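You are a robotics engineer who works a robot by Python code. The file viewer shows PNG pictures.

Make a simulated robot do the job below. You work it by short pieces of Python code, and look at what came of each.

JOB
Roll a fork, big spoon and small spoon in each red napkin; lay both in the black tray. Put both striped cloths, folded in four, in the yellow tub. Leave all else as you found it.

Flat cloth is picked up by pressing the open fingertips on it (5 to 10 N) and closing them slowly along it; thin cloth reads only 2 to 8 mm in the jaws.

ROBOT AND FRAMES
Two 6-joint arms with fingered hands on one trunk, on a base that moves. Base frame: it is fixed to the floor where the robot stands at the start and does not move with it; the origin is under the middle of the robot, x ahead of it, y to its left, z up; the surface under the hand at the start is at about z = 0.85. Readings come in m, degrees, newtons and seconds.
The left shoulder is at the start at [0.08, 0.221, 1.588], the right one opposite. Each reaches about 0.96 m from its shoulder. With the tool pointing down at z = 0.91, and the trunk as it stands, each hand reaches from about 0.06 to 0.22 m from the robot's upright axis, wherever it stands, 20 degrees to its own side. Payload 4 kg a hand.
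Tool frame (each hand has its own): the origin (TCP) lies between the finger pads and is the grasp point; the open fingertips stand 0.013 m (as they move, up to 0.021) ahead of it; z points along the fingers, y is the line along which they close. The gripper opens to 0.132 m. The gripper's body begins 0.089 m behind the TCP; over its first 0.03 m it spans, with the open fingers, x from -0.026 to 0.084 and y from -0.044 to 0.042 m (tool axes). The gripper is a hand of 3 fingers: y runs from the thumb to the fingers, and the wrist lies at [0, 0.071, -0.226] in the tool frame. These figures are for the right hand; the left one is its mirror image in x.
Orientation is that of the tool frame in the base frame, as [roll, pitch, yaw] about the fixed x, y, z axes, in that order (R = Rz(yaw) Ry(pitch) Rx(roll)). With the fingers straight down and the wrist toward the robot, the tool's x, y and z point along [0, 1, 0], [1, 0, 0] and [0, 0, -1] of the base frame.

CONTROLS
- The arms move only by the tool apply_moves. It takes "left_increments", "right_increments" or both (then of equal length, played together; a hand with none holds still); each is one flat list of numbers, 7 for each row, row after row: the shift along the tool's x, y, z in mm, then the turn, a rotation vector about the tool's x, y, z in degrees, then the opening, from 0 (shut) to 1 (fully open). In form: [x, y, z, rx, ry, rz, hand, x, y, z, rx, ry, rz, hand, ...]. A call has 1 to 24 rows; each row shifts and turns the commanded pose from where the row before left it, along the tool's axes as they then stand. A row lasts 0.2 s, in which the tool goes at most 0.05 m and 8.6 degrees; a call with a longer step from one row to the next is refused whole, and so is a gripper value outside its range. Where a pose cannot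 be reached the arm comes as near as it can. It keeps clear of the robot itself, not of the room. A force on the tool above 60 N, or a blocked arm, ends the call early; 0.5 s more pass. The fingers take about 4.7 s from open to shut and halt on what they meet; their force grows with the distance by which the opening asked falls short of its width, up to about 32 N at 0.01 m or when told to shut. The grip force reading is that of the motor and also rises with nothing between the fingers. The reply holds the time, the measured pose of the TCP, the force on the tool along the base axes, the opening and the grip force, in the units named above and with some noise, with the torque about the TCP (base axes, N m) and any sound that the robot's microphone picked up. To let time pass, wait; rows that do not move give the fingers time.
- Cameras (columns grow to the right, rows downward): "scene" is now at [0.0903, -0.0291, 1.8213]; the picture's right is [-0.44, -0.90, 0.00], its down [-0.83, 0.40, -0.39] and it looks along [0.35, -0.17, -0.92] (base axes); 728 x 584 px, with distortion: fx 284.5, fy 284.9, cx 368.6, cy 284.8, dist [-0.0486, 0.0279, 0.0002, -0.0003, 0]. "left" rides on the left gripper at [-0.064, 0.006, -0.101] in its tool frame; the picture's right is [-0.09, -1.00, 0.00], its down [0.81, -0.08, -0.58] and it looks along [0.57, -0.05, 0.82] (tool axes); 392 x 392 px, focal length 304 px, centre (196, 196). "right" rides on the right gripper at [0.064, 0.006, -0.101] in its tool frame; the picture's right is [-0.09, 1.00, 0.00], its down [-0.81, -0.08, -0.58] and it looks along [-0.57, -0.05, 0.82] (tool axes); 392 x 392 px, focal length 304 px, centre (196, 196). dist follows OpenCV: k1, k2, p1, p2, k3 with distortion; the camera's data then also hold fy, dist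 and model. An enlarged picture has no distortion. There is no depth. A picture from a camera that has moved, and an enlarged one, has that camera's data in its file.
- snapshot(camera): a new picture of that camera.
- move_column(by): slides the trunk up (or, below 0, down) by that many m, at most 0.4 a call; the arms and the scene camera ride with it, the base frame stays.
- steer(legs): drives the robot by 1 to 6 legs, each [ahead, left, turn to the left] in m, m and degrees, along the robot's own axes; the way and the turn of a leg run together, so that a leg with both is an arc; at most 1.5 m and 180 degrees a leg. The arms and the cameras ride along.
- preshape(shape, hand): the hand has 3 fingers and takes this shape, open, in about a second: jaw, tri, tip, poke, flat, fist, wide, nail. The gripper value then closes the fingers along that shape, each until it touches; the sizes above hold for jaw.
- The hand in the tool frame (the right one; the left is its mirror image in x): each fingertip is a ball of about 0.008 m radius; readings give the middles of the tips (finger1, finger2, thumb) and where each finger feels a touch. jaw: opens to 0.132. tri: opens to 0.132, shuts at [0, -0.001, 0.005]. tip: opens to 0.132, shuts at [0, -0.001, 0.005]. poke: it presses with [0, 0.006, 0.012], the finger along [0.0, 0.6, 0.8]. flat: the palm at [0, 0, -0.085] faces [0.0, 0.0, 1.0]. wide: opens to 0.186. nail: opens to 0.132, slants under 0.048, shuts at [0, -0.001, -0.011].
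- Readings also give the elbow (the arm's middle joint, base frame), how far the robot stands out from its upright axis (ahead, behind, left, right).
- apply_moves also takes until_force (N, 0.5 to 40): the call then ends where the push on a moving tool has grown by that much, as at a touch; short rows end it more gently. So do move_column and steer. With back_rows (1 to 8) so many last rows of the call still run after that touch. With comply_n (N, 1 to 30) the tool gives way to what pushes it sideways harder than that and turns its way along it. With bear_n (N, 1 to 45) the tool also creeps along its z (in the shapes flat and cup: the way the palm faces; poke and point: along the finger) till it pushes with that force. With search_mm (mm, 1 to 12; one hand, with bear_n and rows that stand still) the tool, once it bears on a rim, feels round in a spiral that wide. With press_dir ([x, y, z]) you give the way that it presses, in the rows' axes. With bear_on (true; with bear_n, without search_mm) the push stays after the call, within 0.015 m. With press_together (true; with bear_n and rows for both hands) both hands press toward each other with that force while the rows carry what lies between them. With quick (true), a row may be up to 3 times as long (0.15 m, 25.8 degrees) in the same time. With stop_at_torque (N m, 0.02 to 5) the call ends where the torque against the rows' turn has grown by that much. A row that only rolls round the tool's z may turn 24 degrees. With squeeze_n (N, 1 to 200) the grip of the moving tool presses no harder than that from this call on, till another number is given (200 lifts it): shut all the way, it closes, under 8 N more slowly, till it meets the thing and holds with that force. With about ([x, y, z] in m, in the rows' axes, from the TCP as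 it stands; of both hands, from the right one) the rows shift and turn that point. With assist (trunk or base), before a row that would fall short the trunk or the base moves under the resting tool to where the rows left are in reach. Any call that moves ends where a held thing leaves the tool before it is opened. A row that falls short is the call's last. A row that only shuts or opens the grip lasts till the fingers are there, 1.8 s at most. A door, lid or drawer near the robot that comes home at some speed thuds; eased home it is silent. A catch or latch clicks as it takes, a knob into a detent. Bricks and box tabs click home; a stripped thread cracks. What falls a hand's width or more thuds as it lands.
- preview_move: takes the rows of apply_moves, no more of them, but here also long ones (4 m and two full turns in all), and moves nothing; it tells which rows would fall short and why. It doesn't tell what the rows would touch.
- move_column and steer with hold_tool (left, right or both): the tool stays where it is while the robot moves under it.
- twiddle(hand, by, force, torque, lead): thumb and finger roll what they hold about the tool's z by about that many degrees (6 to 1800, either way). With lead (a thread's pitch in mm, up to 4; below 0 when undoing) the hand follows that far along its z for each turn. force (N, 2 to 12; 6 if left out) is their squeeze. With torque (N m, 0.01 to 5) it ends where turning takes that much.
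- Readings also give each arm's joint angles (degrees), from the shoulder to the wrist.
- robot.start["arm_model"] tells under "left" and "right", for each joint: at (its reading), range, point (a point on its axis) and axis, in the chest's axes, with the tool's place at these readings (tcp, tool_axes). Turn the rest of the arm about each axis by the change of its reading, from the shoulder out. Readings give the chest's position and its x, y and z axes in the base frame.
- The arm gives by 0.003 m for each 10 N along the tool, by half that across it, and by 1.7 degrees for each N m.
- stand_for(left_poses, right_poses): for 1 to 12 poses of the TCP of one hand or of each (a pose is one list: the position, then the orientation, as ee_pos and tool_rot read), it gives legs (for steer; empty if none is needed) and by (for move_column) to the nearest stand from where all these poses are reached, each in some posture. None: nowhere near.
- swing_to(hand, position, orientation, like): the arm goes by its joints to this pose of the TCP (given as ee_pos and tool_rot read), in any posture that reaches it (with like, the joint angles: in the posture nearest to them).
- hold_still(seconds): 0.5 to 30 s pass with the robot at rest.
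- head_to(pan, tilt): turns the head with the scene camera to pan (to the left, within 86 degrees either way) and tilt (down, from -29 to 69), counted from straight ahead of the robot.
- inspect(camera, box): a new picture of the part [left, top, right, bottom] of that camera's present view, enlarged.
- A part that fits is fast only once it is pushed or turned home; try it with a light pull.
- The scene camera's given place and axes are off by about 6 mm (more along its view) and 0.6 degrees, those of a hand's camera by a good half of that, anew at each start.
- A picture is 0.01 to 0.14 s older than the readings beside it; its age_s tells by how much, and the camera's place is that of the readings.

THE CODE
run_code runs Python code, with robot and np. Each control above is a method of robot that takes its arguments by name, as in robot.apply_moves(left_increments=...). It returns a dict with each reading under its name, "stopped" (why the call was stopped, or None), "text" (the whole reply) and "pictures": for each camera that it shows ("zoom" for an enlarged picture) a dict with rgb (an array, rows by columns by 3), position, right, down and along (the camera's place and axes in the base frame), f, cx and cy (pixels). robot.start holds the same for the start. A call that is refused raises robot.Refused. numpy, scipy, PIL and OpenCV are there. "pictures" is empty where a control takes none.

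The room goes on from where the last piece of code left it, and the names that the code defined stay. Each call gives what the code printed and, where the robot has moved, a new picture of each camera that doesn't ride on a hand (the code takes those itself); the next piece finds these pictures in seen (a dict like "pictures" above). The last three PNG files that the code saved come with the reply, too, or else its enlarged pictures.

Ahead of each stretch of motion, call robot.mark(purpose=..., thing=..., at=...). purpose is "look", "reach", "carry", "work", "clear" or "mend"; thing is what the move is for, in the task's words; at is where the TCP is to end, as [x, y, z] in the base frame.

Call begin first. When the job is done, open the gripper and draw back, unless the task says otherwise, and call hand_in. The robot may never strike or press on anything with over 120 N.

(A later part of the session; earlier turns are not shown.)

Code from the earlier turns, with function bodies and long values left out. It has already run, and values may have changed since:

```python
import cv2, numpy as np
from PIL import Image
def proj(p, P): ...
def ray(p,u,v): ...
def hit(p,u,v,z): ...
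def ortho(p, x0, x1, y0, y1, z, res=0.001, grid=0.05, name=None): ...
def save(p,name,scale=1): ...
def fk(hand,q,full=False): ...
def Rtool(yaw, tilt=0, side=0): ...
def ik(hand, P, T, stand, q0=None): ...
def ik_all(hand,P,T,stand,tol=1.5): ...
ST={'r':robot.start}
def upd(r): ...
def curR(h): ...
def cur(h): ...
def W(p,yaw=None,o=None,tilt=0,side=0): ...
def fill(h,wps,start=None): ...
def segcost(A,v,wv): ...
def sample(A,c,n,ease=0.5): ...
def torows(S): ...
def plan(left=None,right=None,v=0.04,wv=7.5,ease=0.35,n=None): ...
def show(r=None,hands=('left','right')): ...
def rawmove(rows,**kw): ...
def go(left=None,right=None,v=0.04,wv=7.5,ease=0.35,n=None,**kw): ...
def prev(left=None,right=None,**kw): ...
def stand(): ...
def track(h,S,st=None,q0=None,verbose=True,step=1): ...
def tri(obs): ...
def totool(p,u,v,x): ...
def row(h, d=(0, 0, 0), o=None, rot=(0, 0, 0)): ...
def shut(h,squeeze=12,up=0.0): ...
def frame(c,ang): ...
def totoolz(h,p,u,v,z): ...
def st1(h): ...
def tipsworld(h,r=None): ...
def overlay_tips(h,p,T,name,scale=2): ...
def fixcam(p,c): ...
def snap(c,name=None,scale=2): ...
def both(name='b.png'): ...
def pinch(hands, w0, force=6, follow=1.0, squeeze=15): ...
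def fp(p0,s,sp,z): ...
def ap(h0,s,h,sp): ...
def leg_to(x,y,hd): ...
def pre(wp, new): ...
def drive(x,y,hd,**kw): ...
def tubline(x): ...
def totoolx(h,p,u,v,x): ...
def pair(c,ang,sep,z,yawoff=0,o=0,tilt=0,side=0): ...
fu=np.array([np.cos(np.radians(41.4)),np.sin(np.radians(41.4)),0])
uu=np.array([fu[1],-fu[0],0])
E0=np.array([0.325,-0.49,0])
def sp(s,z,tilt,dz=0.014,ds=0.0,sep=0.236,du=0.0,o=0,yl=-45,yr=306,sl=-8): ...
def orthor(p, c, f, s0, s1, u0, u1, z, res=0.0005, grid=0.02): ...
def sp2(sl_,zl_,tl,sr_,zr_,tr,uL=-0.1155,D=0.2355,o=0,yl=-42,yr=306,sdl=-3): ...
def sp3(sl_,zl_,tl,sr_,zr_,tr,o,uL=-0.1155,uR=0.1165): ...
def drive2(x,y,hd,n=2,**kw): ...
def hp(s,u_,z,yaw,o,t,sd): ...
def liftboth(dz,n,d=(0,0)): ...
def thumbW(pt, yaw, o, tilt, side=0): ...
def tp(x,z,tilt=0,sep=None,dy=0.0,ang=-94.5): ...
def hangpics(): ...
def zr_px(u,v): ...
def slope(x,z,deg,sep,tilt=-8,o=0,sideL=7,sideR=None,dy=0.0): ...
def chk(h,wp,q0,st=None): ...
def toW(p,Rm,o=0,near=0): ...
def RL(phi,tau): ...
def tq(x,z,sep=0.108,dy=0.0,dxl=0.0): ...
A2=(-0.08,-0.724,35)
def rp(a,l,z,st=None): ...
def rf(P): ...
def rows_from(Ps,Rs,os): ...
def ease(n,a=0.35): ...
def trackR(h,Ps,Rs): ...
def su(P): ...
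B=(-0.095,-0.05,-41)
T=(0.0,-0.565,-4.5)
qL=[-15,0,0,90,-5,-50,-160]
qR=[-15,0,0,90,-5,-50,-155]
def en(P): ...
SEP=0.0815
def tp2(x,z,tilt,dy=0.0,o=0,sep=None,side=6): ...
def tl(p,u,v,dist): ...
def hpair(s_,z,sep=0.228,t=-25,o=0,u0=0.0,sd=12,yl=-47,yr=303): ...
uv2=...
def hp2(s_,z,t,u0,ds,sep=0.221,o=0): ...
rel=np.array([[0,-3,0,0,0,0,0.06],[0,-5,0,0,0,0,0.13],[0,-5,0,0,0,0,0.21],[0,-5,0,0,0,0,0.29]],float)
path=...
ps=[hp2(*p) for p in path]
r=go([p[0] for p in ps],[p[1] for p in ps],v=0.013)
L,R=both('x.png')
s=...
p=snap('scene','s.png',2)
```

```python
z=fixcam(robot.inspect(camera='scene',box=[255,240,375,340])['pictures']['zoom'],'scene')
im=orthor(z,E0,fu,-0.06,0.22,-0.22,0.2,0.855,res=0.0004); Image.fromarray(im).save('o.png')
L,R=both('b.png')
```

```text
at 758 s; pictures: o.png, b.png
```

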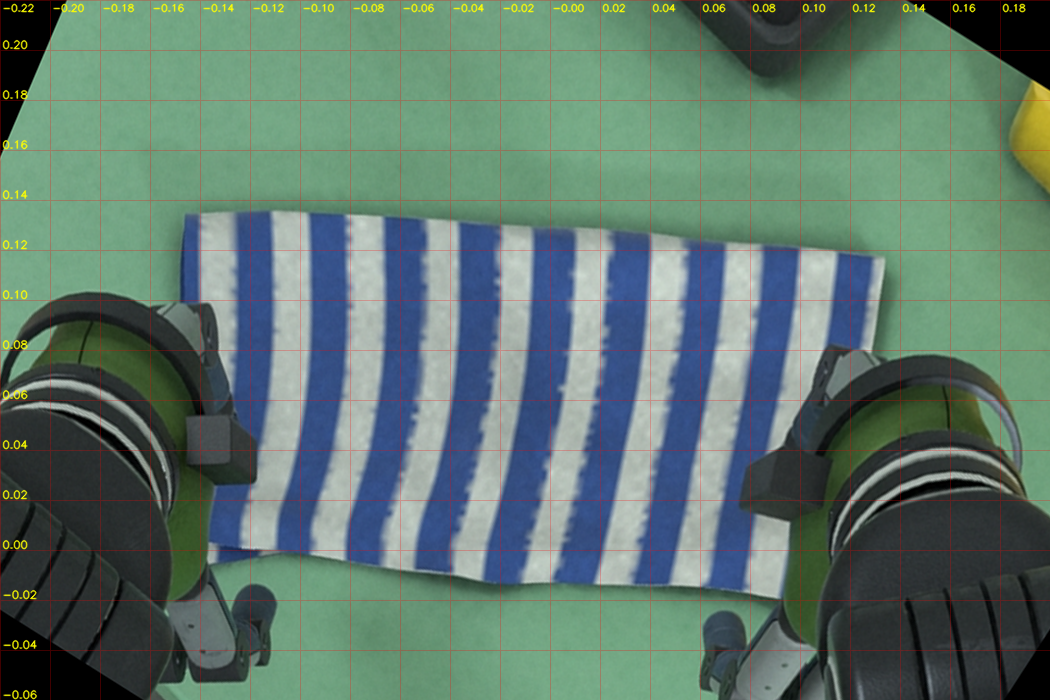

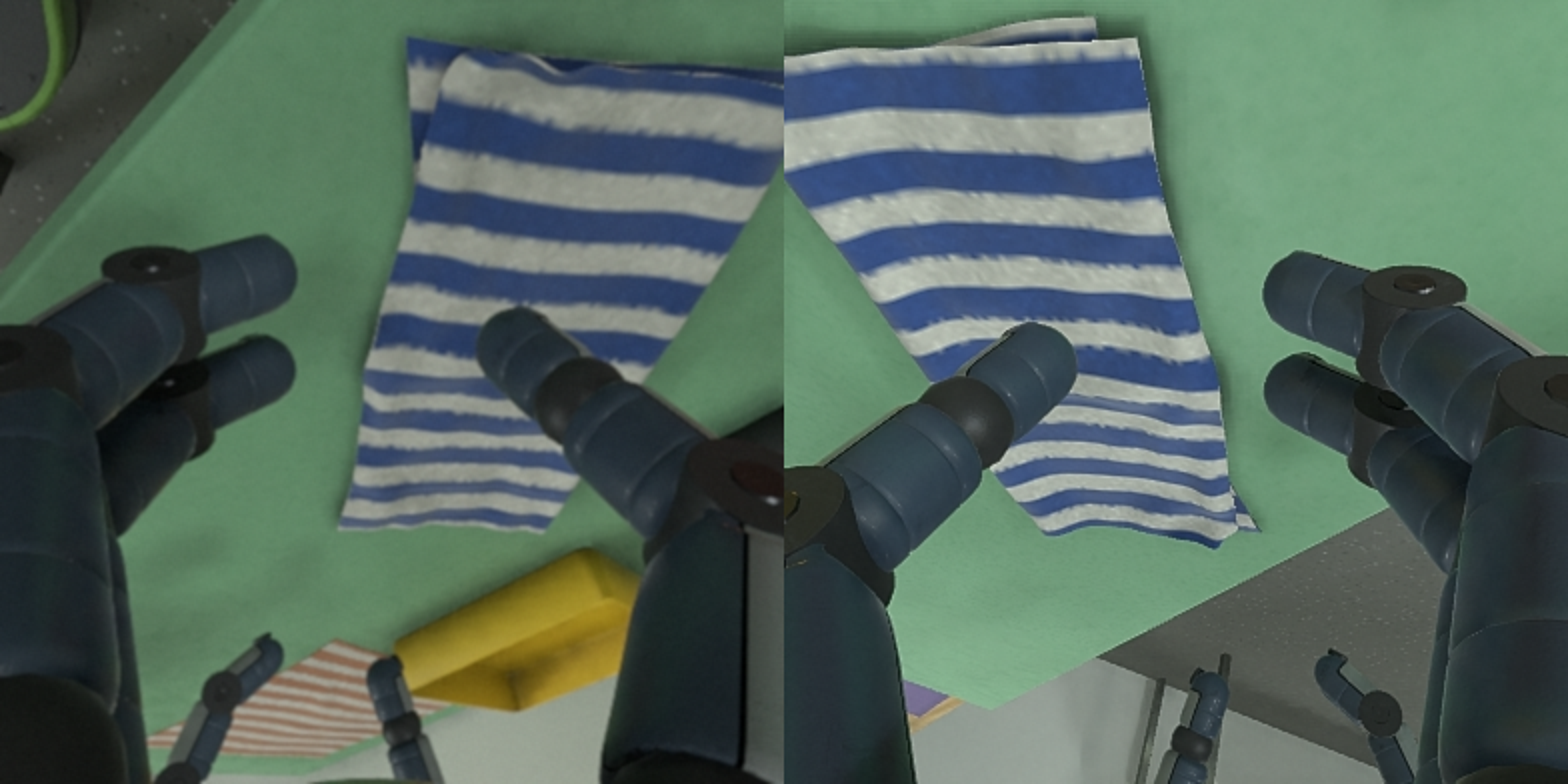

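```python
print('far top corner',su(hit(R,176.5,19,0.857)),'far bottom corner',su(hit(R,155.5,8.5,0.854)),'far crease',su(hit(L,272.5,266.5,0.856)),'far open (L cam)',su(hit(L,169,264,0.856)))
print('near bottom',su(hit(L,204,19,0.854)),'near top',su(hit(L,229,27,0.858)),'near crease',su(hit(R,(1043-784)/2,267,0.856)))
def P2(s,u): return (E0+s*fu+u*uu)[:2]
for Bs in [(-0.03,-0.085,-41),(-0.02,-0.10,-42),(0.0,-0.11,-42)]:
  for cz in (1.50,1.465):
    st=(*Bs,cz); out=[]
    for (s,u,z_,t,ang) in [(0.066,0.10,0.864,4,-143),(0.066,0.085,0.864,4,-143),(0.07,-0.01,0.99,-10,-140),(0.075,-0.14,0.878,-28,-136),(0.07,-0.02,0.865,4,-140)]:
        Lp,Rp=pair(P2(s,u),ang,0.082,z_,0,0,t,5.5)
        out.append((chk('left',Lp,qL,st),chk('right',Rp,qR,st)))
    print(st)
    for o in out: print('   ',o)
print(ST['r']['text'][:1500])
```

```text
far top corner (-0.0098, 0.1092) far bottom corner (0.0011, 0.1158) far crease (0.1318, 0.1429) far open (L cam) (-0.0092, 0.1036)
near bottom (0.0016, -0.1524) near top (0.0153, -0.1502) near crease (0.1473, -0.1606)
(-0.03, -0.085, -41, 1.5)
    ((array([ -18.,   29.,   50.,    1.,  -43., -172.]), np.float64(0.0)), (array([ -17.,   23.,   61.,  -17.,  -50., -142.]), np.float64(0.0)))
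    ((array([ -18.,   26.,   56.,    1.,  -45., -172.]), np.float64(0.0)), (array([ -18.,   20.,   64.,  -17.,  -52., -141.]), np.float64(0.0)))
    ((array([ -22.,    1.,  107.,   -7.,  -59., -165.]), np.float64(0.0)), (array([ -28.,    0.,  108.,  -26.,  -65., -140.]), np.float64(0.0)))
    ((array([ -37.,  -25.,  104.,  -64.,  -29., -103.]), np.float64(0.0)), (array([-53., -19., 100., -69., -52., -90.]), np.float64(0.0)))
    ((array([ -21.,    7.,   83.,   -3.,  -54., -165.]), np.float64(0.0)), (array([ -24.,    5.,   85.,  -18.,  -58., -140.]), np.float64(0.0)))
(-0.03, -0.085, -41, 1.465)
    ((array([ -18.,   27.,   59.,    1.,  -50., -172.]), np.float64(0.0)), (array([ -17.,   22.,   68.,  -15.,  -57., -144.]), np.float64(0.0)))
    ((array([ -18.,   24.,   64.,    1.,  -52., -172.]), np.float64(0.0)), (array([ -18.,   19.,   72.,  -16.,  -58., -144.]), np.float64(0.0)))
    ((array([ -22.,    2.,  112.,   -6.,  -65., -165.]), np.float64(0.0)), (array([ -28.,    2.,  113.,  -25.,  -70., -143.]), np.float64(0.0)))
    ((array([ -37.,  -27.,  111.,  -56.,  -31., -112.]), np.float64(0.0)), (array([-52., -20., 107., -65., -55., -97.]), np.float64(0.0)))
    ((array([ -21.,    6.,   89.,   -3.,  -60., -165.]), np.float64(0.0)), (array([ -24.,    5.,   91.,  -17.,  -64., -142.]), np.float64(0.0)))
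(-0.02, -0.1, -42, 1.5)
    ((array([ -17.,   24.,   58.,    1.,  -46., -172.]), np.float64(0.0)), (array([ -19.,   21.,   64.,  -17.,  -52., -141.]), np.float64(0.0)))
    ((array([ -17.,   21.,   63.,    1.,  -48., -172.]), np.float64(0.0)), (array([ -20.,   18.,   67.,  -17.,  -53., -140.]), np.float64(0.0)))
    ((array([ -21.,   -2.,  111.,   -7.,  -59., -164.]), np.float64(0.0)), (array([ -31.,   -1.,  110.,  -27.,  -66., -138.]), np.float64(0.0)))
    ((array([-39., -28., 106., -67., -30., -98.]), np.float64(0.0)), (array([-57., -19., 100., -70., -56., -89.]), np.float64(0.0)))
    ((array([ -20.,    3.,   87.,   -4.,  -54., -165.]), np.float64(0.0)), (array([ -27.,    3.,   87.,  -19.,  -59., -138.]), np.float64(0.0)))
(-0.02, -0.1, -42, 1.465)
    ((array([ -17.,   23.,   66.,    1.,  -53., -172.]), np.float64(0.0)), (array([ -19.,   20.,   71.,  -16.,  -58., -143.]), np.float64(0.0)))
    ((array([ -17.,   20.,   70.,    1.,  -54., -172.]), np.float64(0.0)), (array([ -20.,   17.,   74.,  -16.,  -59., -143.]), np.float64(0.0)))
    ((array([ -21.,   -1.,  115.,   -7.,  -65., -165.]), np.float64(0.0)), (array([ -31.,    0.,  114.,  -26.,  -71., -141.]), np.float64(0.0)))
    ((array([ -39.,  -30.,  113.,  -59.,  -33., -108.]), np.float64(0.0)), (array([-57., -21., 107., -66., -58., -95.]), np.float64(0.0)))
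    ((array([ -20.,    3.,   93.,   -3.,  -60., -165.]), np.float64(0.0)), (array([ -27.,    3.,   93.,  -18.,  -64., -140.]), np.float64(0.0)))
(0.0, -0.11, -42, 1.5)
    ((array([ -18.,   21.,   64.,   -0.,  -48., -170.]), np.float64(0.0)), (array([ -19.,   17.,   70.,  -17.,  -54., -141.]), np.float64(0.0)))
    ((array([ -19.,   18.,   68.,   -0.,  -50., -170.]), np.float64(0.0)), (array([ -20.,   14.,   73.,  -17.,  -55., -141.]), np.float64(0.0)))
    ((array([ -24.,   -5.,  114.,   -9.,  -60., -162.]), np.float64(0.0)), (array([ -31.,   -4.,  113.,  -28.,  -67., -138.]), np.float64(0.0)))
    ((array([-45., -30., 107., -70., -36., -93.]), np.float64(0.0)), (array([-61., -22., 102., -70., -59., -86.]), np.float64(0.0)))
    ((array([ -22.,    0.,   90.,   -5.,  -55., -162.]), np.float64(0.0)), (array([ -27.,    0.,   91.,  -19.,  -59., -137.]), np.float64(0.0)))
(0.0, -0.11, -42, 1.465)
    ((array([ -18.,   20.,   71.,   -0.,  -55., -170.]), np.float64(0.0)), (array([ -19.,   16.,   77.,  -16.,  -60., -143.]), np.float64(0.0)))
    ((array([ -19.,   17.,   75.,   -0.,  -56., -170.]), np.float64(0.0)), (array([ -20.,   14.,   80.,  -16.,  -61., -143.]), np.float64(0.0)))
    ((array([ -24.,   -3.,  118.,   -9.,  -65., -163.]), np.float64(0.0)), (array([ -31.,   -3.,  118.,  -27.,  -72., -141.]), np.float64(0.0)))
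    ((array([ -45.,  -32.,  114.,  -64.,  -38., -101.]), np.float64(0.0)), (array([-61., -23., 109., -67., -61., -93.]), np.float64(0.0)))
    ((array([ -22.,    0.,   96.,   -5.,  -61., -163.]), np.float64(0.0)), (array([ -27.,   -0.,   97.,  -18.,  -65., -140.]), np.float64(0.0)))
time_s: 758.3
left_ee_pos: [0.2273, -0.4089, 0.9492]
left_tool_rot: [-167.6, -11.7, -50.6]
left_contact_force: [-0.4, 0.3, 0.3]
left_wrist_torque: [-0.07, -0.04, -0.02]
left_width: 0.0378
left_grasp_force: 0.1
left_shape: jaw
left_fingertips: [[-0.0115, 0.0271, 0.0046], [0.0116, 0.0273, 0.0052], [-0.0003, -0.0281, 0.004]]
left_joint angles: [-24.9, -18.5, 0.0, 104.0, -27.4, -37.1, -130.5]
left_elbow: [-0.224, -0.512, 1.215]
right_ee_pos: [0.3522, -0.5664, 0.9498]
right_tool_rot: [-167.3, 11.7, -56.3]
right_contact_force: [0.3, -1.2, -0.3]
right_wrist_torque: [0.18, -0.01, 0.03]
right_width: 0.0387
right_grasp_force: 0.0
right_shape: jaw
right_fingertips: [[0.0118, 0.0271, 0.0053], [-0.0125, 0.0269, 0.0054], [0.0003, -0.0275, 0.0045]]
right_joint angles: [-14.3, -19.0, 0.0, 104.4, -10.4, -32.3, -152.4]
right_elbow: [0.056, -0.924, 1.216]
left joints allow a turn about the tool's z of: [10.0, -140.0]
right joints allow a turn about the tool's z of: [140.0, 0.0]
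trunk travel left (down, up): [-0.835, 0.005]
robot x, y, heading: [-0.0815, -0.7253, 35.1]
stands out: [0.5, 0.29, 0.32, 0.31]
chest position: [-0.079, -0.7228, 1.5827]
chest axes: [[0.8183, 0.5748, -0.0011], [-0.5748, 0.8183, 0.0001], [0.0009, 0.0006, 1.0]]
head pan, tilt: [-25.9, 66.6]
at 758 s; pictures: none, as the robot has not moved
```

```python
B=(-0.03,-0.085,-41)
Lh,Rh=pair(P2(0.068,0.103),-142,0.083,0.99,0,0.04/0.132,4,5.5)
robot.mark(purpose='reach',thing='blue striped cloth',at=[float(x) for x in (*P2(0.068,0.103),0.865)])
r=drive2(*B)
print(cur('left'),cur('right'),Lh,Rh)
Ss,rows=plan([Lh],[Rh])
print(len(rows['left']),[track(h,Ss[h],verbose=False)[0] for h in Ss], np.round(np.linalg.norm(Ss['left'][:,:3]-Ss['right'][:,:3],axis=1),3))
```

```text
t 762.5 stopped: None | base [-0.0229, -0.0853, -41.5] chest z 1.5827
  left [ 0.3515 -0.3142  0.9494] [-124.9  -12.1   11.9] w 0.0378 g 0.0 F [0.1, 0.1, 0.4] q [-25.0, -18.5, 0.0, 104.0, -27.5, -37.2, -130.4]
  right [ 0.2275 -0.4718  0.9497] [224.3 -12.5 -12.1] w 0.0387 g 0.0 F [-1.1, -0.1, 0.3] q [-14.4, -19.0, 0.0, 104.4, -10.5, -32.4, -152.3]
[   0.3515   -0.3142    0.9494 -124.8686  -12.1428   11.8693    0.3   ] [  0.2275  -0.4718   0.9497 224.3399 -12.5251 -12.092    0.3   ] [   0.4768   -0.4967    0.99   -142.        4.        5.5       0.303 ] [  0.4114  -0.5478   0.99   218.       4.      -5.5      0.303 ]
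6 [np.float64(4.811948866040013e-12), np.float64(1.2535565735228878e-11)] [0.201 0.186 0.166 0.141 0.116 0.096 0.083]
at 763 s; pictures: scene
```

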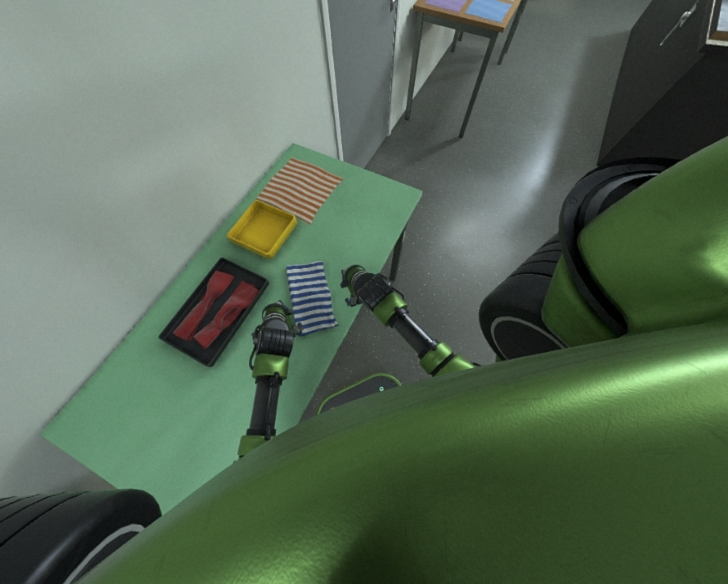

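```python
z=fixcam(robot.inspect(camera='scene',box=[265,245,365,345])['pictures']['zoom'],'scene')
Image.fromarray(orthor(z,E0,uu,-0.2,0.18,-0.2,0.06,0.855,res=0.0004)).save('o.png')
r=go([Lh],[Rh])
r=upd(robot.move_column(by=-0.085)); show(r)
L,R=both('b.png')
```

```text
t 766.7 stopped: None | base [-0.0227, -0.085, -41.5] chest z 1.4975
  left [ 0.4788 -0.496   0.9048] [-141.9    4.     5.5] w 0.0394 g 0.0 F [0.6, -0.4, 1.2] q [-17.6, 25.9, 0.0, 63.6, -0.2, -52.9, -170.5]
  right [ 0.4133 -0.5474  0.9053] [217.9   4.   -5.3] w 0.04 g 0.1 F [-0.7, 0.2, -0.2] q [-17.5, 21.6, 0.0, 70.4, -14.6, -58.2, -146.0]
at 767 s; pictures: scene, o.png, b.png
```

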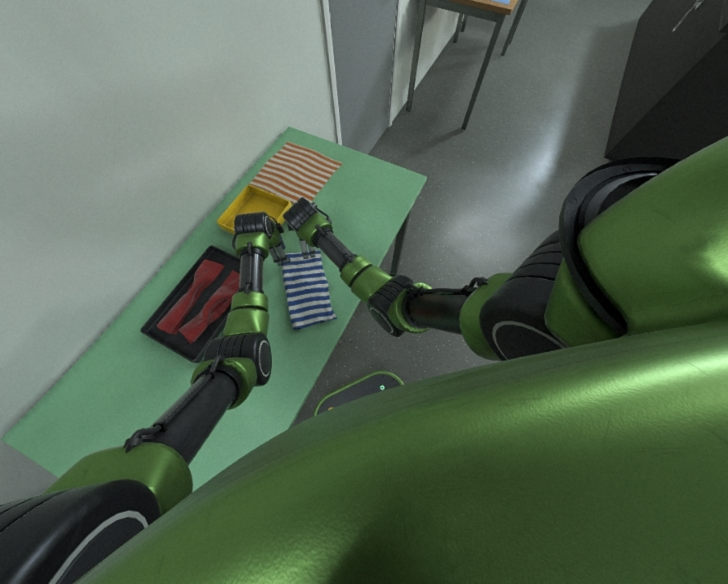

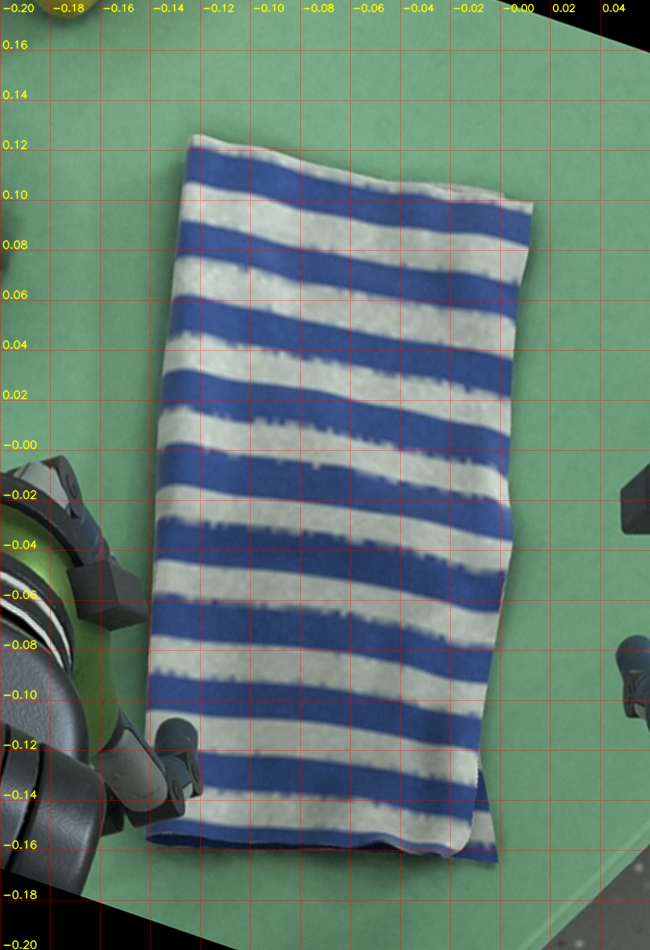

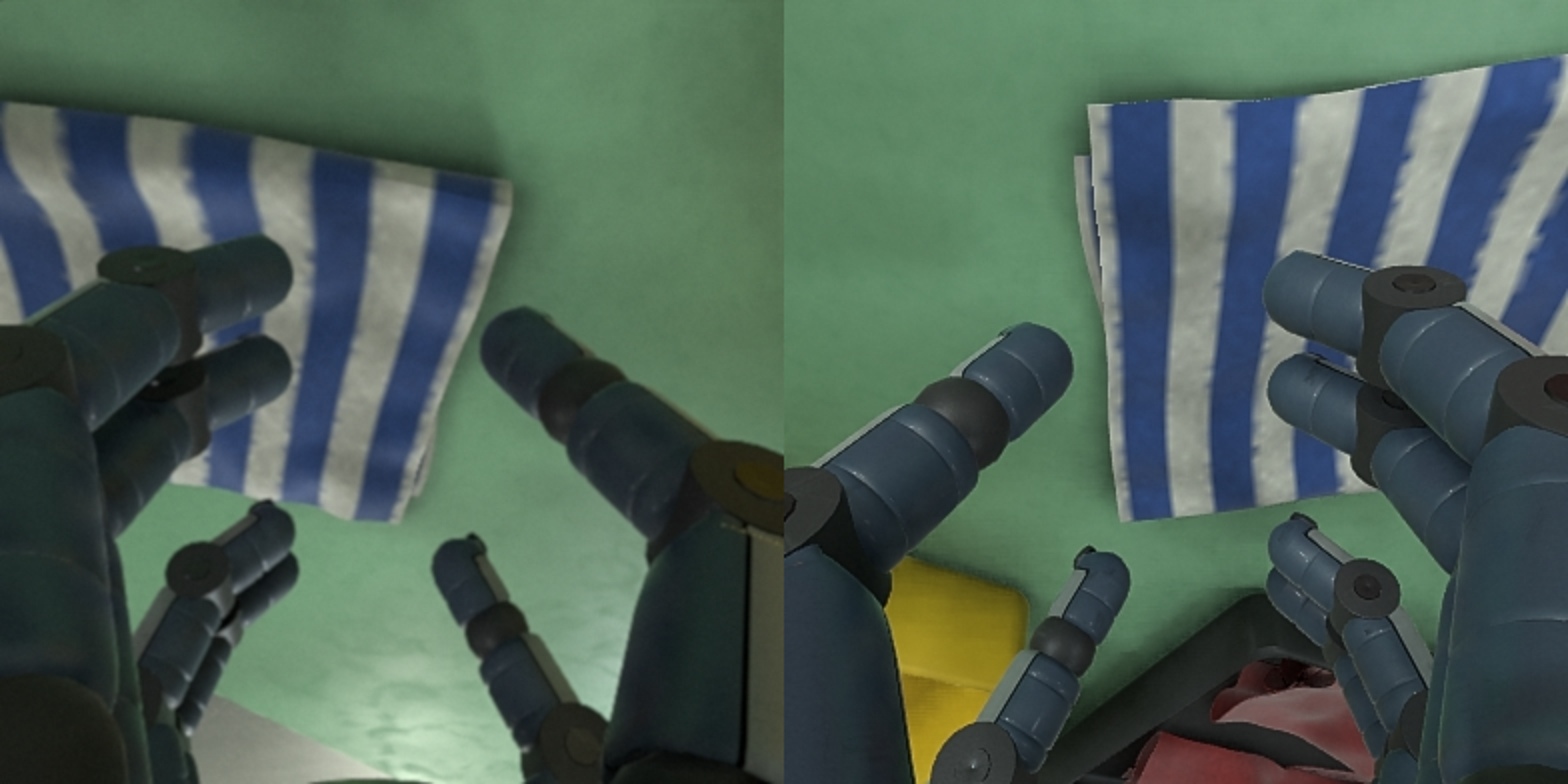

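```python
for nm,a,b in [('crease',(512,183),(1121,520)),('top',(402,521),(1088,104)),('bot',(420,495),(1075,156))]:
    X,e=tri([(L,a[0]/2,a[1]/2),(R,(b[0]-784)/2,b[1]/2)]); print(nm,su(X),round(X[2],4),e)
a=orthor(L,E0,uu,0.02,0.17,-0.16,0.03,0.857,res=0.00025,grid=0.01); b=orthor(R,E0,uu,0.02,0.17,-0.16,0.03,0.857,res=0.00025,grid=0.01)
Image.fromarray(np.hstack([a,b])).save('o.png')
def tips(h):
    Rm=curR(h); p=np.array(ST['r'][h+'_ee_pos']); return [p+Rm@np.array(t) for t in ST['r'][h+'_fingertips']]
for h in ('left','right'): print(h,[(su(t),round(t[2],4)) for t in tips(h)])
```

```text
crease (0.129, 0.1309) 0.8603 [array([2. , 0.4]), array([ 1.3, -0.3])]
top (-0.0083, 0.1102) 0.8533 [array([-0.2, -0. ]), array([-0.3,  0. ])]
bot (0.0035, 0.1163) 0.8496 [array([-0.,  0.]), array([-0.,  0.])]
left [((0.1246, 0.0786), np.float64(0.9005)), ((0.1003, 0.0768), np.float64(0.903)), ((0.1101, 0.1349), np.float64(0.8988))]
right [((0.0187, 0.0733), np.float64(0.9008)), ((0.0425, 0.0738), np.float64(0.903)), ((0.0271, 0.1303), np.float64(0.8997))]
at 767 s; pictures: o.png
```

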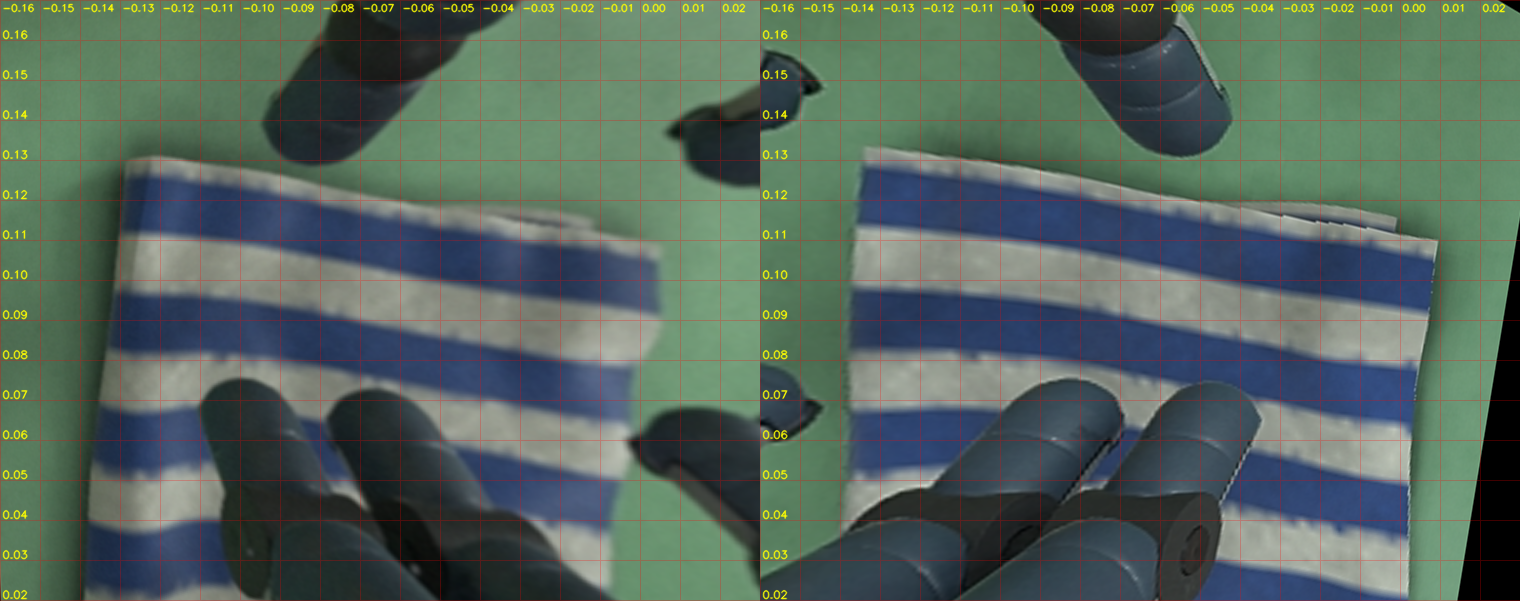

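```python
o0=0.038/0.132
Lp=thumbW((*P2(0.106,0.1365),0.8612),-143,o0,4,5.5); Rp=thumbW((*P2(0.0235,0.128),0.8612),217,o0,4,-5.5)
print(Lp,Rp,chk('left',Lp,ST['r']['left_joint angles']))
r=go([Lp],[Rp],v=0.015)
r=upd(robot.hold_still(seconds=0.5)); 
T0={h:(np.array(r[h+'_contact_force']),np.array(r[h+'_wrist_torque'])) for h in ('left','right')}
r=rawmove({h:np.array([row(h)]*4) for h in ('left','right')},bear_n=6)
for h in ('left','right'):
    st1(h); dF=np.array(r[h+'_contact_force'])-T0[h][0]; dT=np.array(r[h+'_wrist_torque'])-T0[h][1]
    print(' dF',curR(h).T@dF,'dT',curR(h).T@dT,[(su(t),round(t[2],4)) for t in tips(h)])
L,R=both('b.png')
```

```text
[   0.4784   -0.5       0.8671 -143.        4.        5.5       0.2879] [  0.4103  -0.5486   0.8671 217.       4.      -5.5      0.2879] (array([ -18.,   29.,   52.,    1.,  -45., -172.]), np.float64(0.0))
[0.478, -0.4998, 0.8668] w 0.0387 g 0.1 F [1.1, 0.9, 6.0] touch [None, None, [-0.0049, -0.0292, 0.014]] tips [[-0.0115, 0.027, 0.0047], [0.012, 0.0263, 0.0049], [0.0, -0.0279, 0.0039]]
 dF [-1.198   0.8295 -3.0784] dT [ 0.1364 -0.022  -0.0389] [((0.1213, 0.0821), np.float64(0.8628)), ((0.0979, 0.0812), np.float64(0.8648)), ((0.1059, 0.136), np.float64(0.8611))]
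[0.4103, -0.5484, 0.8666] w 0.0391 g 0.1 F [-1.8, -0.5, 5.8] touch [None, None, [0.005, -0.0304, 0.0137]] tips [[0.0118, 0.0271, 0.0053], [-0.011, 0.0272, 0.0051], [0.0006, -0.028, 0.0045]]
 dF [ 1.2359  0.6922 -4.7121] dT [0.1286 0.0651 0.0416] [((0.0163, 0.072), np.float64(0.8619)), ((0.0389, 0.0738), np.float64(0.8643)), ((0.0231, 0.1278), np.float64(0.8603))]
at 770 s; pictures: scene, b.png
```

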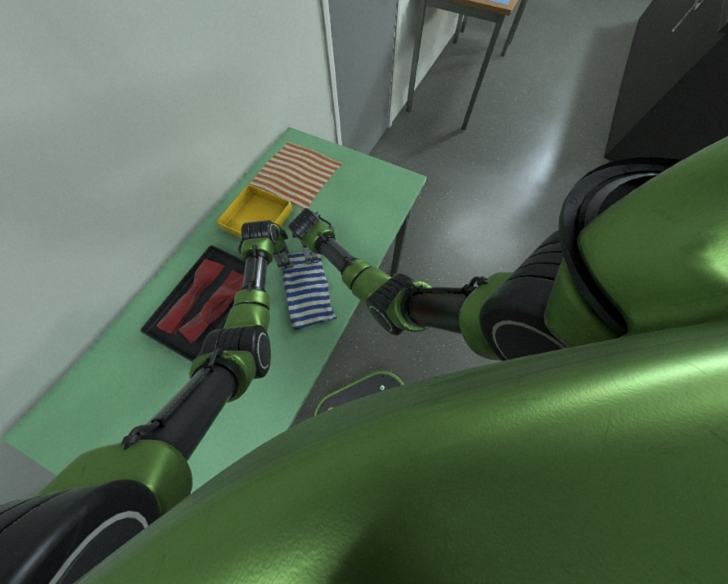

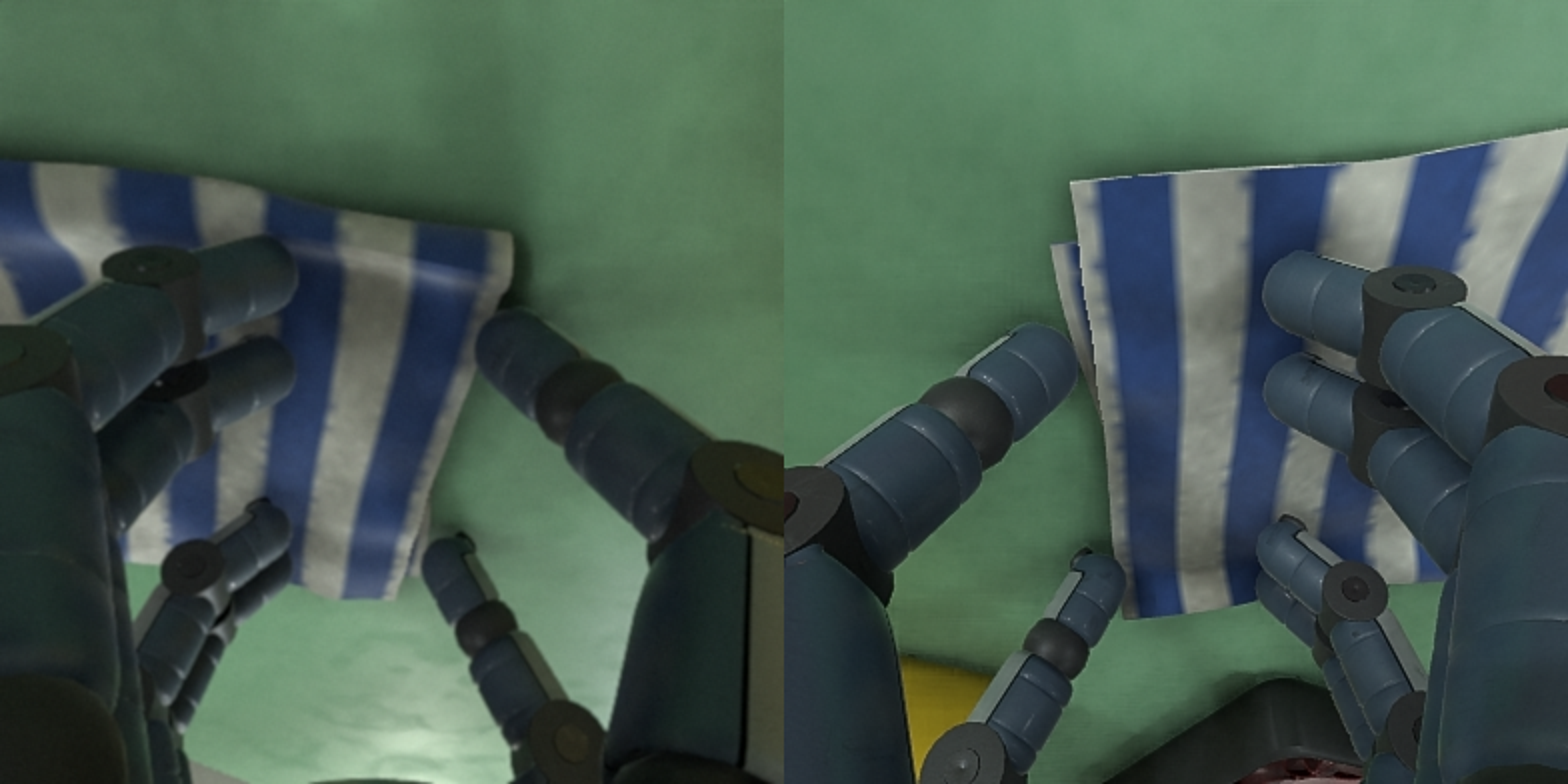

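```python
r=rawmove({h:np.array([row(h,rot=(1,0,0))]*2+[row(h)]*3) for h in ('left','right')},bear_n=7)
for h in ('left','right'):
    st1(h); dF=np.array(r[h+'_contact_force'])-T0[h][0]; dT=np.array(r[h+'_wrist_torque'])-T0[h][1]
    print(' dF',curR(h).T@dF,'dT',curR(h).T@dT,[(su(t),round(t[2],4)) for t in tips(h)],cur(h))
```

```text
[0.4777, -0.4993, 0.8664] w 0.0378 g 0.0 F [-0.6, 0.5, 6.6] touch [None, None, [-0.0049, -0.0299, 0.0147]] tips [[-0.0115, 0.027, 0.0047], [0.012, 0.0263, 0.0049], [0.0, -0.0279, 0.0039]]
 dF [ 0.4607  1.4586 -3.5257] dT [ 0.0688 -0.0234 -0.0041] [((0.1214, 0.0817), np.float64(0.8615)), ((0.098, 0.0807), np.float64(0.8636)), ((0.1059, 0.1356), np.float64(0.8616))] [   0.4777   -0.4993    0.8664 -142.8855    1.8909    5.6031    0.2879]
[0.41, -0.548, 0.8662] w 0.0381 g 0.0 F [-2.5, 1.3, 6.7] touch [None, None, [0.0049, -0.0305, 0.0156]] tips [[0.0118, 0.0271, 0.0053], [-0.011, 0.0272, 0.0051], [0.0006, -0.028, 0.0045]]
 dF [ 0.6346  2.431  -5.517 ] dT [-0.018 -0.026  0.001] [((0.0164, 0.0716), np.float64(0.8606)), ((0.039, 0.0734), np.float64(0.8631)), ((0.0231, 0.1275), np.float64(0.8608))] [  0.41    -0.548    0.8662 216.8788   1.7911  -5.7028   0.2879]
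at 771 s; pictures: scene
```

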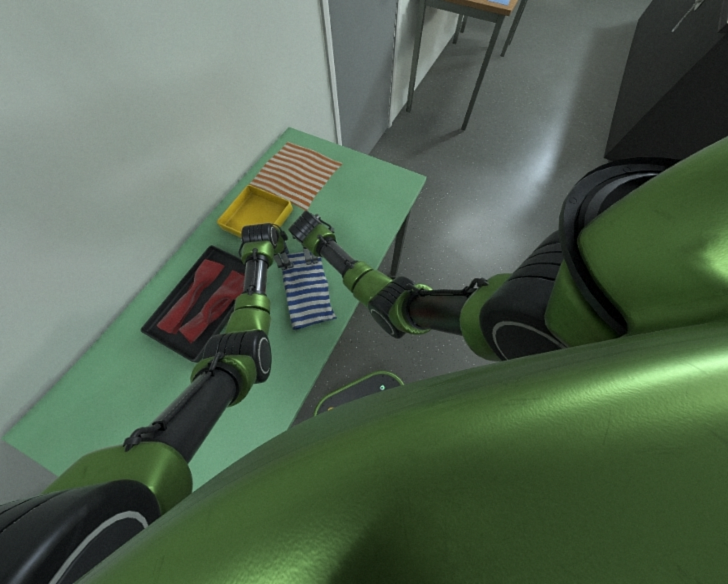

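```python
robot.mark(purpose='work',thing='blue striped cloth',at=[float(x) for x in (*P2(0.075,-0.125),0.88)])
r=pinch(('left','right'),0.038,force=7,follow=1.0,squeeze=20)
L,R=both('b0.png')
show()
```

```text
[0.4663, -0.4863, 0.8638] w 0.0084 g 19.7 F [1.2, -2.8, 7.6] touch None tips [[-0.0118, 0.005, 0.002], [0.0115, 0.0061, 0.0032], [0.0007, -0.0063, 0.0014]]
[0.401, -0.5335, 0.8629] w 0.0084 g 19.7 F [2.6, -1.4, 7.8] touch None tips [[0.0123, 0.0041, 0.0026], [-0.0119, 0.0051, 0.0023], [-0.0002, -0.0071, 0.0015]]
t 774.5 stopped: None | base [-0.0227, -0.085, -41.5] chest z 1.4977
  left [ 0.4663 -0.4863  0.8638] [-142.9    1.8    5.6] w 0.0084 g 19.7 F [1.2, -2.8, 7.6] q [-18.1, 23.2, 0.0, 60.2, 0.1, -44.9, -171.1]
  right [ 0.401  -0.5335  0.8629] [217.1   1.7  -5.7] w 0.0084 g 19.7 F [2.6, -1.4, 7.8] q [-18.8, 18.4, 0.0, 67.4, -18.5, -50.8, -140.6]
at 774 s; pictures: scene, b0.png
```

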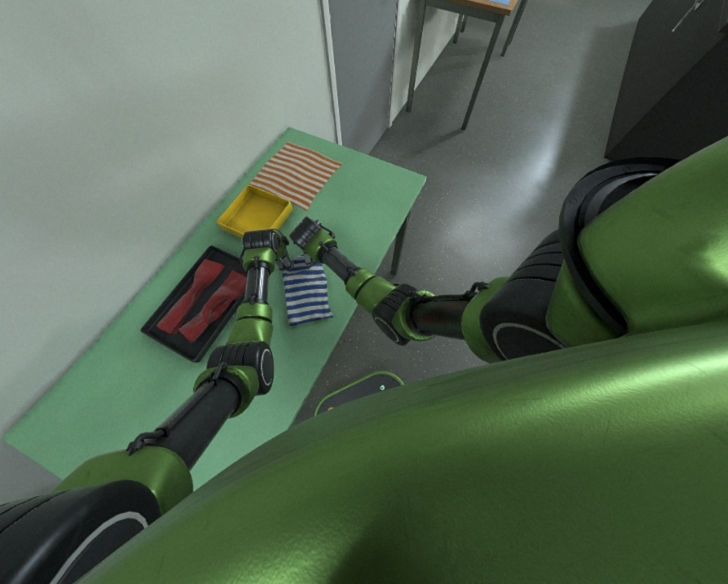

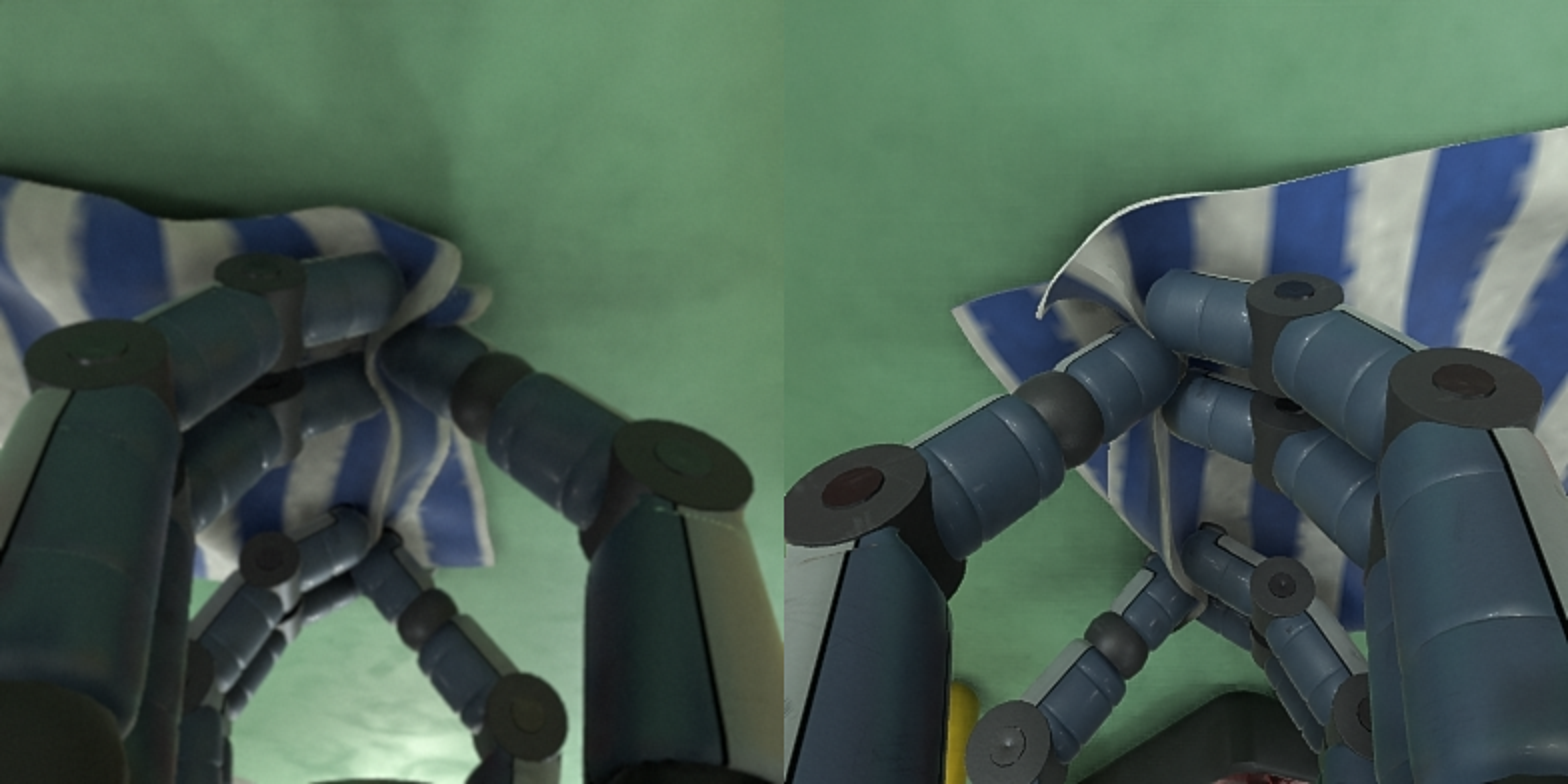

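```python
def shiftW(h,ds=0,du=0,z=None,t=None,yaw=None,side=None,o=None):
    w=cur(h).copy(); w[:3]+=ds*fu+du*uu
    if z is not None: w[2]=z
    if t is not None: w[4]=t
    if yaw is not None: w[3]=yaw
    if side is not None: w[5]=side
    if o is not None: w[6]=o
    return w
r=go([shiftW('left',-0.001,-0.004,0.895)],[shiftW('right',0.001,-0.004,0.895)],v=0.01)
L,R=both('b.png'); show()
z=fixcam(robot.inspect(camera='scene',box=[255,235,355,335])['pictures']['zoom'],'scene'); save(z,'z.png')
```

```text
t 776.4 stopped: None | base [-0.0227, -0.085, -41.5] chest z 1.4976
  left [ 0.4628 -0.4825  0.892 ] [-142.9    2.1    5.7] w 0.0077 g 19.9 F [-0.6, -0.8, 0.2] q [-18.2, 21.3, 0.0, 68.1, 0.0, -51.0, -170.9]
  right [ 0.3972 -0.5282  0.8919] [217.    2.   -5.7] w 0.0071 g 19.8 F [0.3, 0.7, -0.8] q [-19.2, 16.7, 0.0, 74.9, -17.3, -56.6, -142.3]
at 776 s; pictures: scene, b.png, z.png
```

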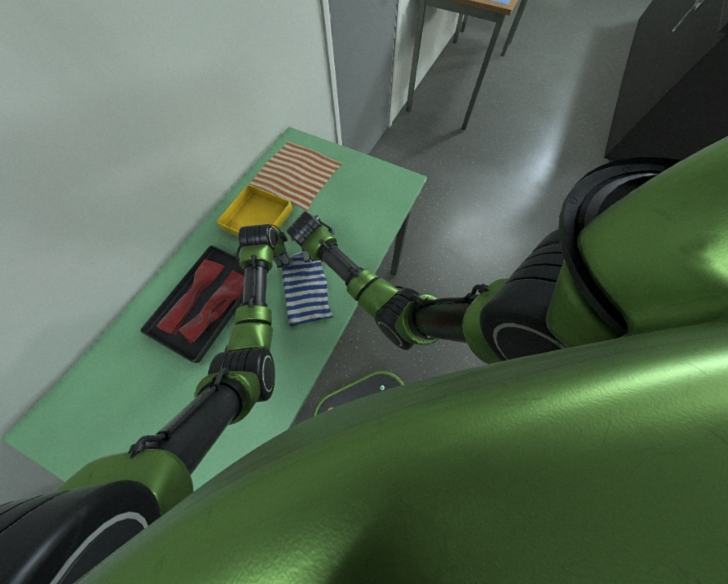

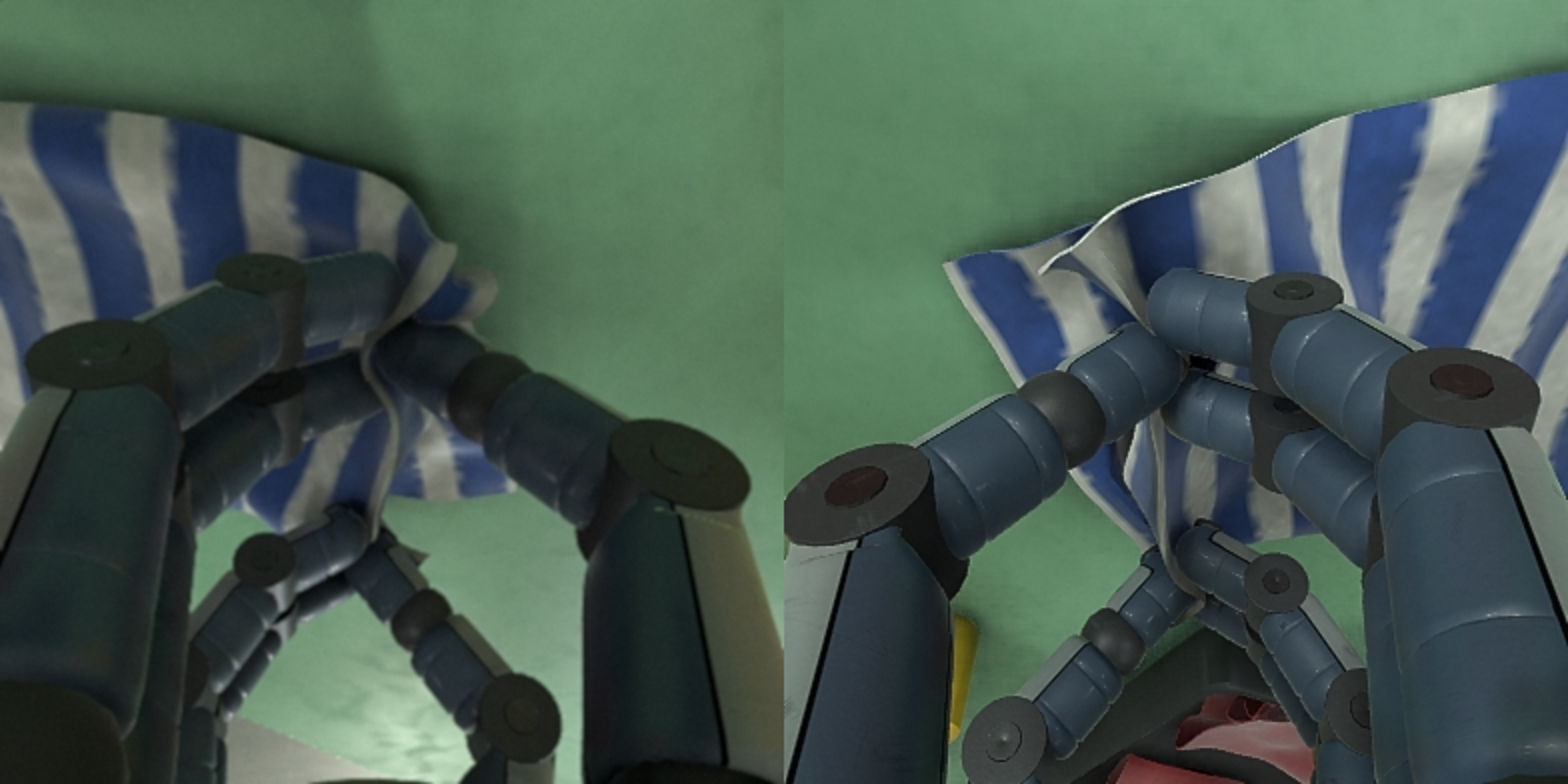

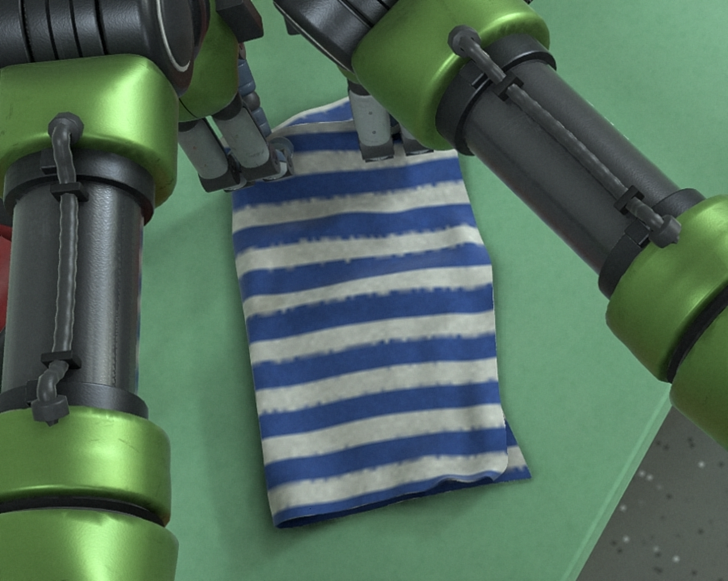

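```python
X,e=tri([(L,515/2,490/2),(R,(945-784)/2,262/2)]); print('bottom corner',su(X),X[2],e)
X,e=tri([(L,430/2,556/2),(R,(1040-784)/2,272/2)]); print('top corner',su(X),X[2],e)
for h in ('left','right'): print(h,[(su(t),round(t[2],4)) for t in tips(h)])
z=fixcam(robot.inspect(camera='scene',box=[255,235,355,335])['pictures']['zoom'],'scene')
Image.fromarray(orthor(z,E0,uu,-0.2,0.18,-0.2,0.06,0.855,res=0.0004)).save('o.png')
zl=fixcam(robot.inspect(camera='left',box=[140,100,300,300])['pictures']['zoom'],'left'); zr=fixcam(robot.inspect(camera='right',box=[70,80,250,320])['pictures']['zoom'],'right')
save(zl,'zl.png',2); save(zr,'zr.png',2)
```

```text
bottom corner (0.0189, 0.128) 0.8497640677721037 [array([1.1, 0.5]), array([ 1.7, -0.4])]
top corner (0.0134, 0.0991) 0.8741886462026338 [array([1.1, 0.3]), array([ 1.8, -0.4])]
left [((0.121, 0.0812), np.float64(0.8885)), ((0.0971, 0.0785), np.float64(0.8902)), ((0.1076, 0.0915), np.float64(0.8912))]
right [((0.0178, 0.0706), np.float64(0.8892)), ((0.0413, 0.0722), np.float64(0.891)), ((0.0285, 0.0826), np.float64(0.8912))]
at 776 s; pictures: o.png, zl.png, zr.png
```

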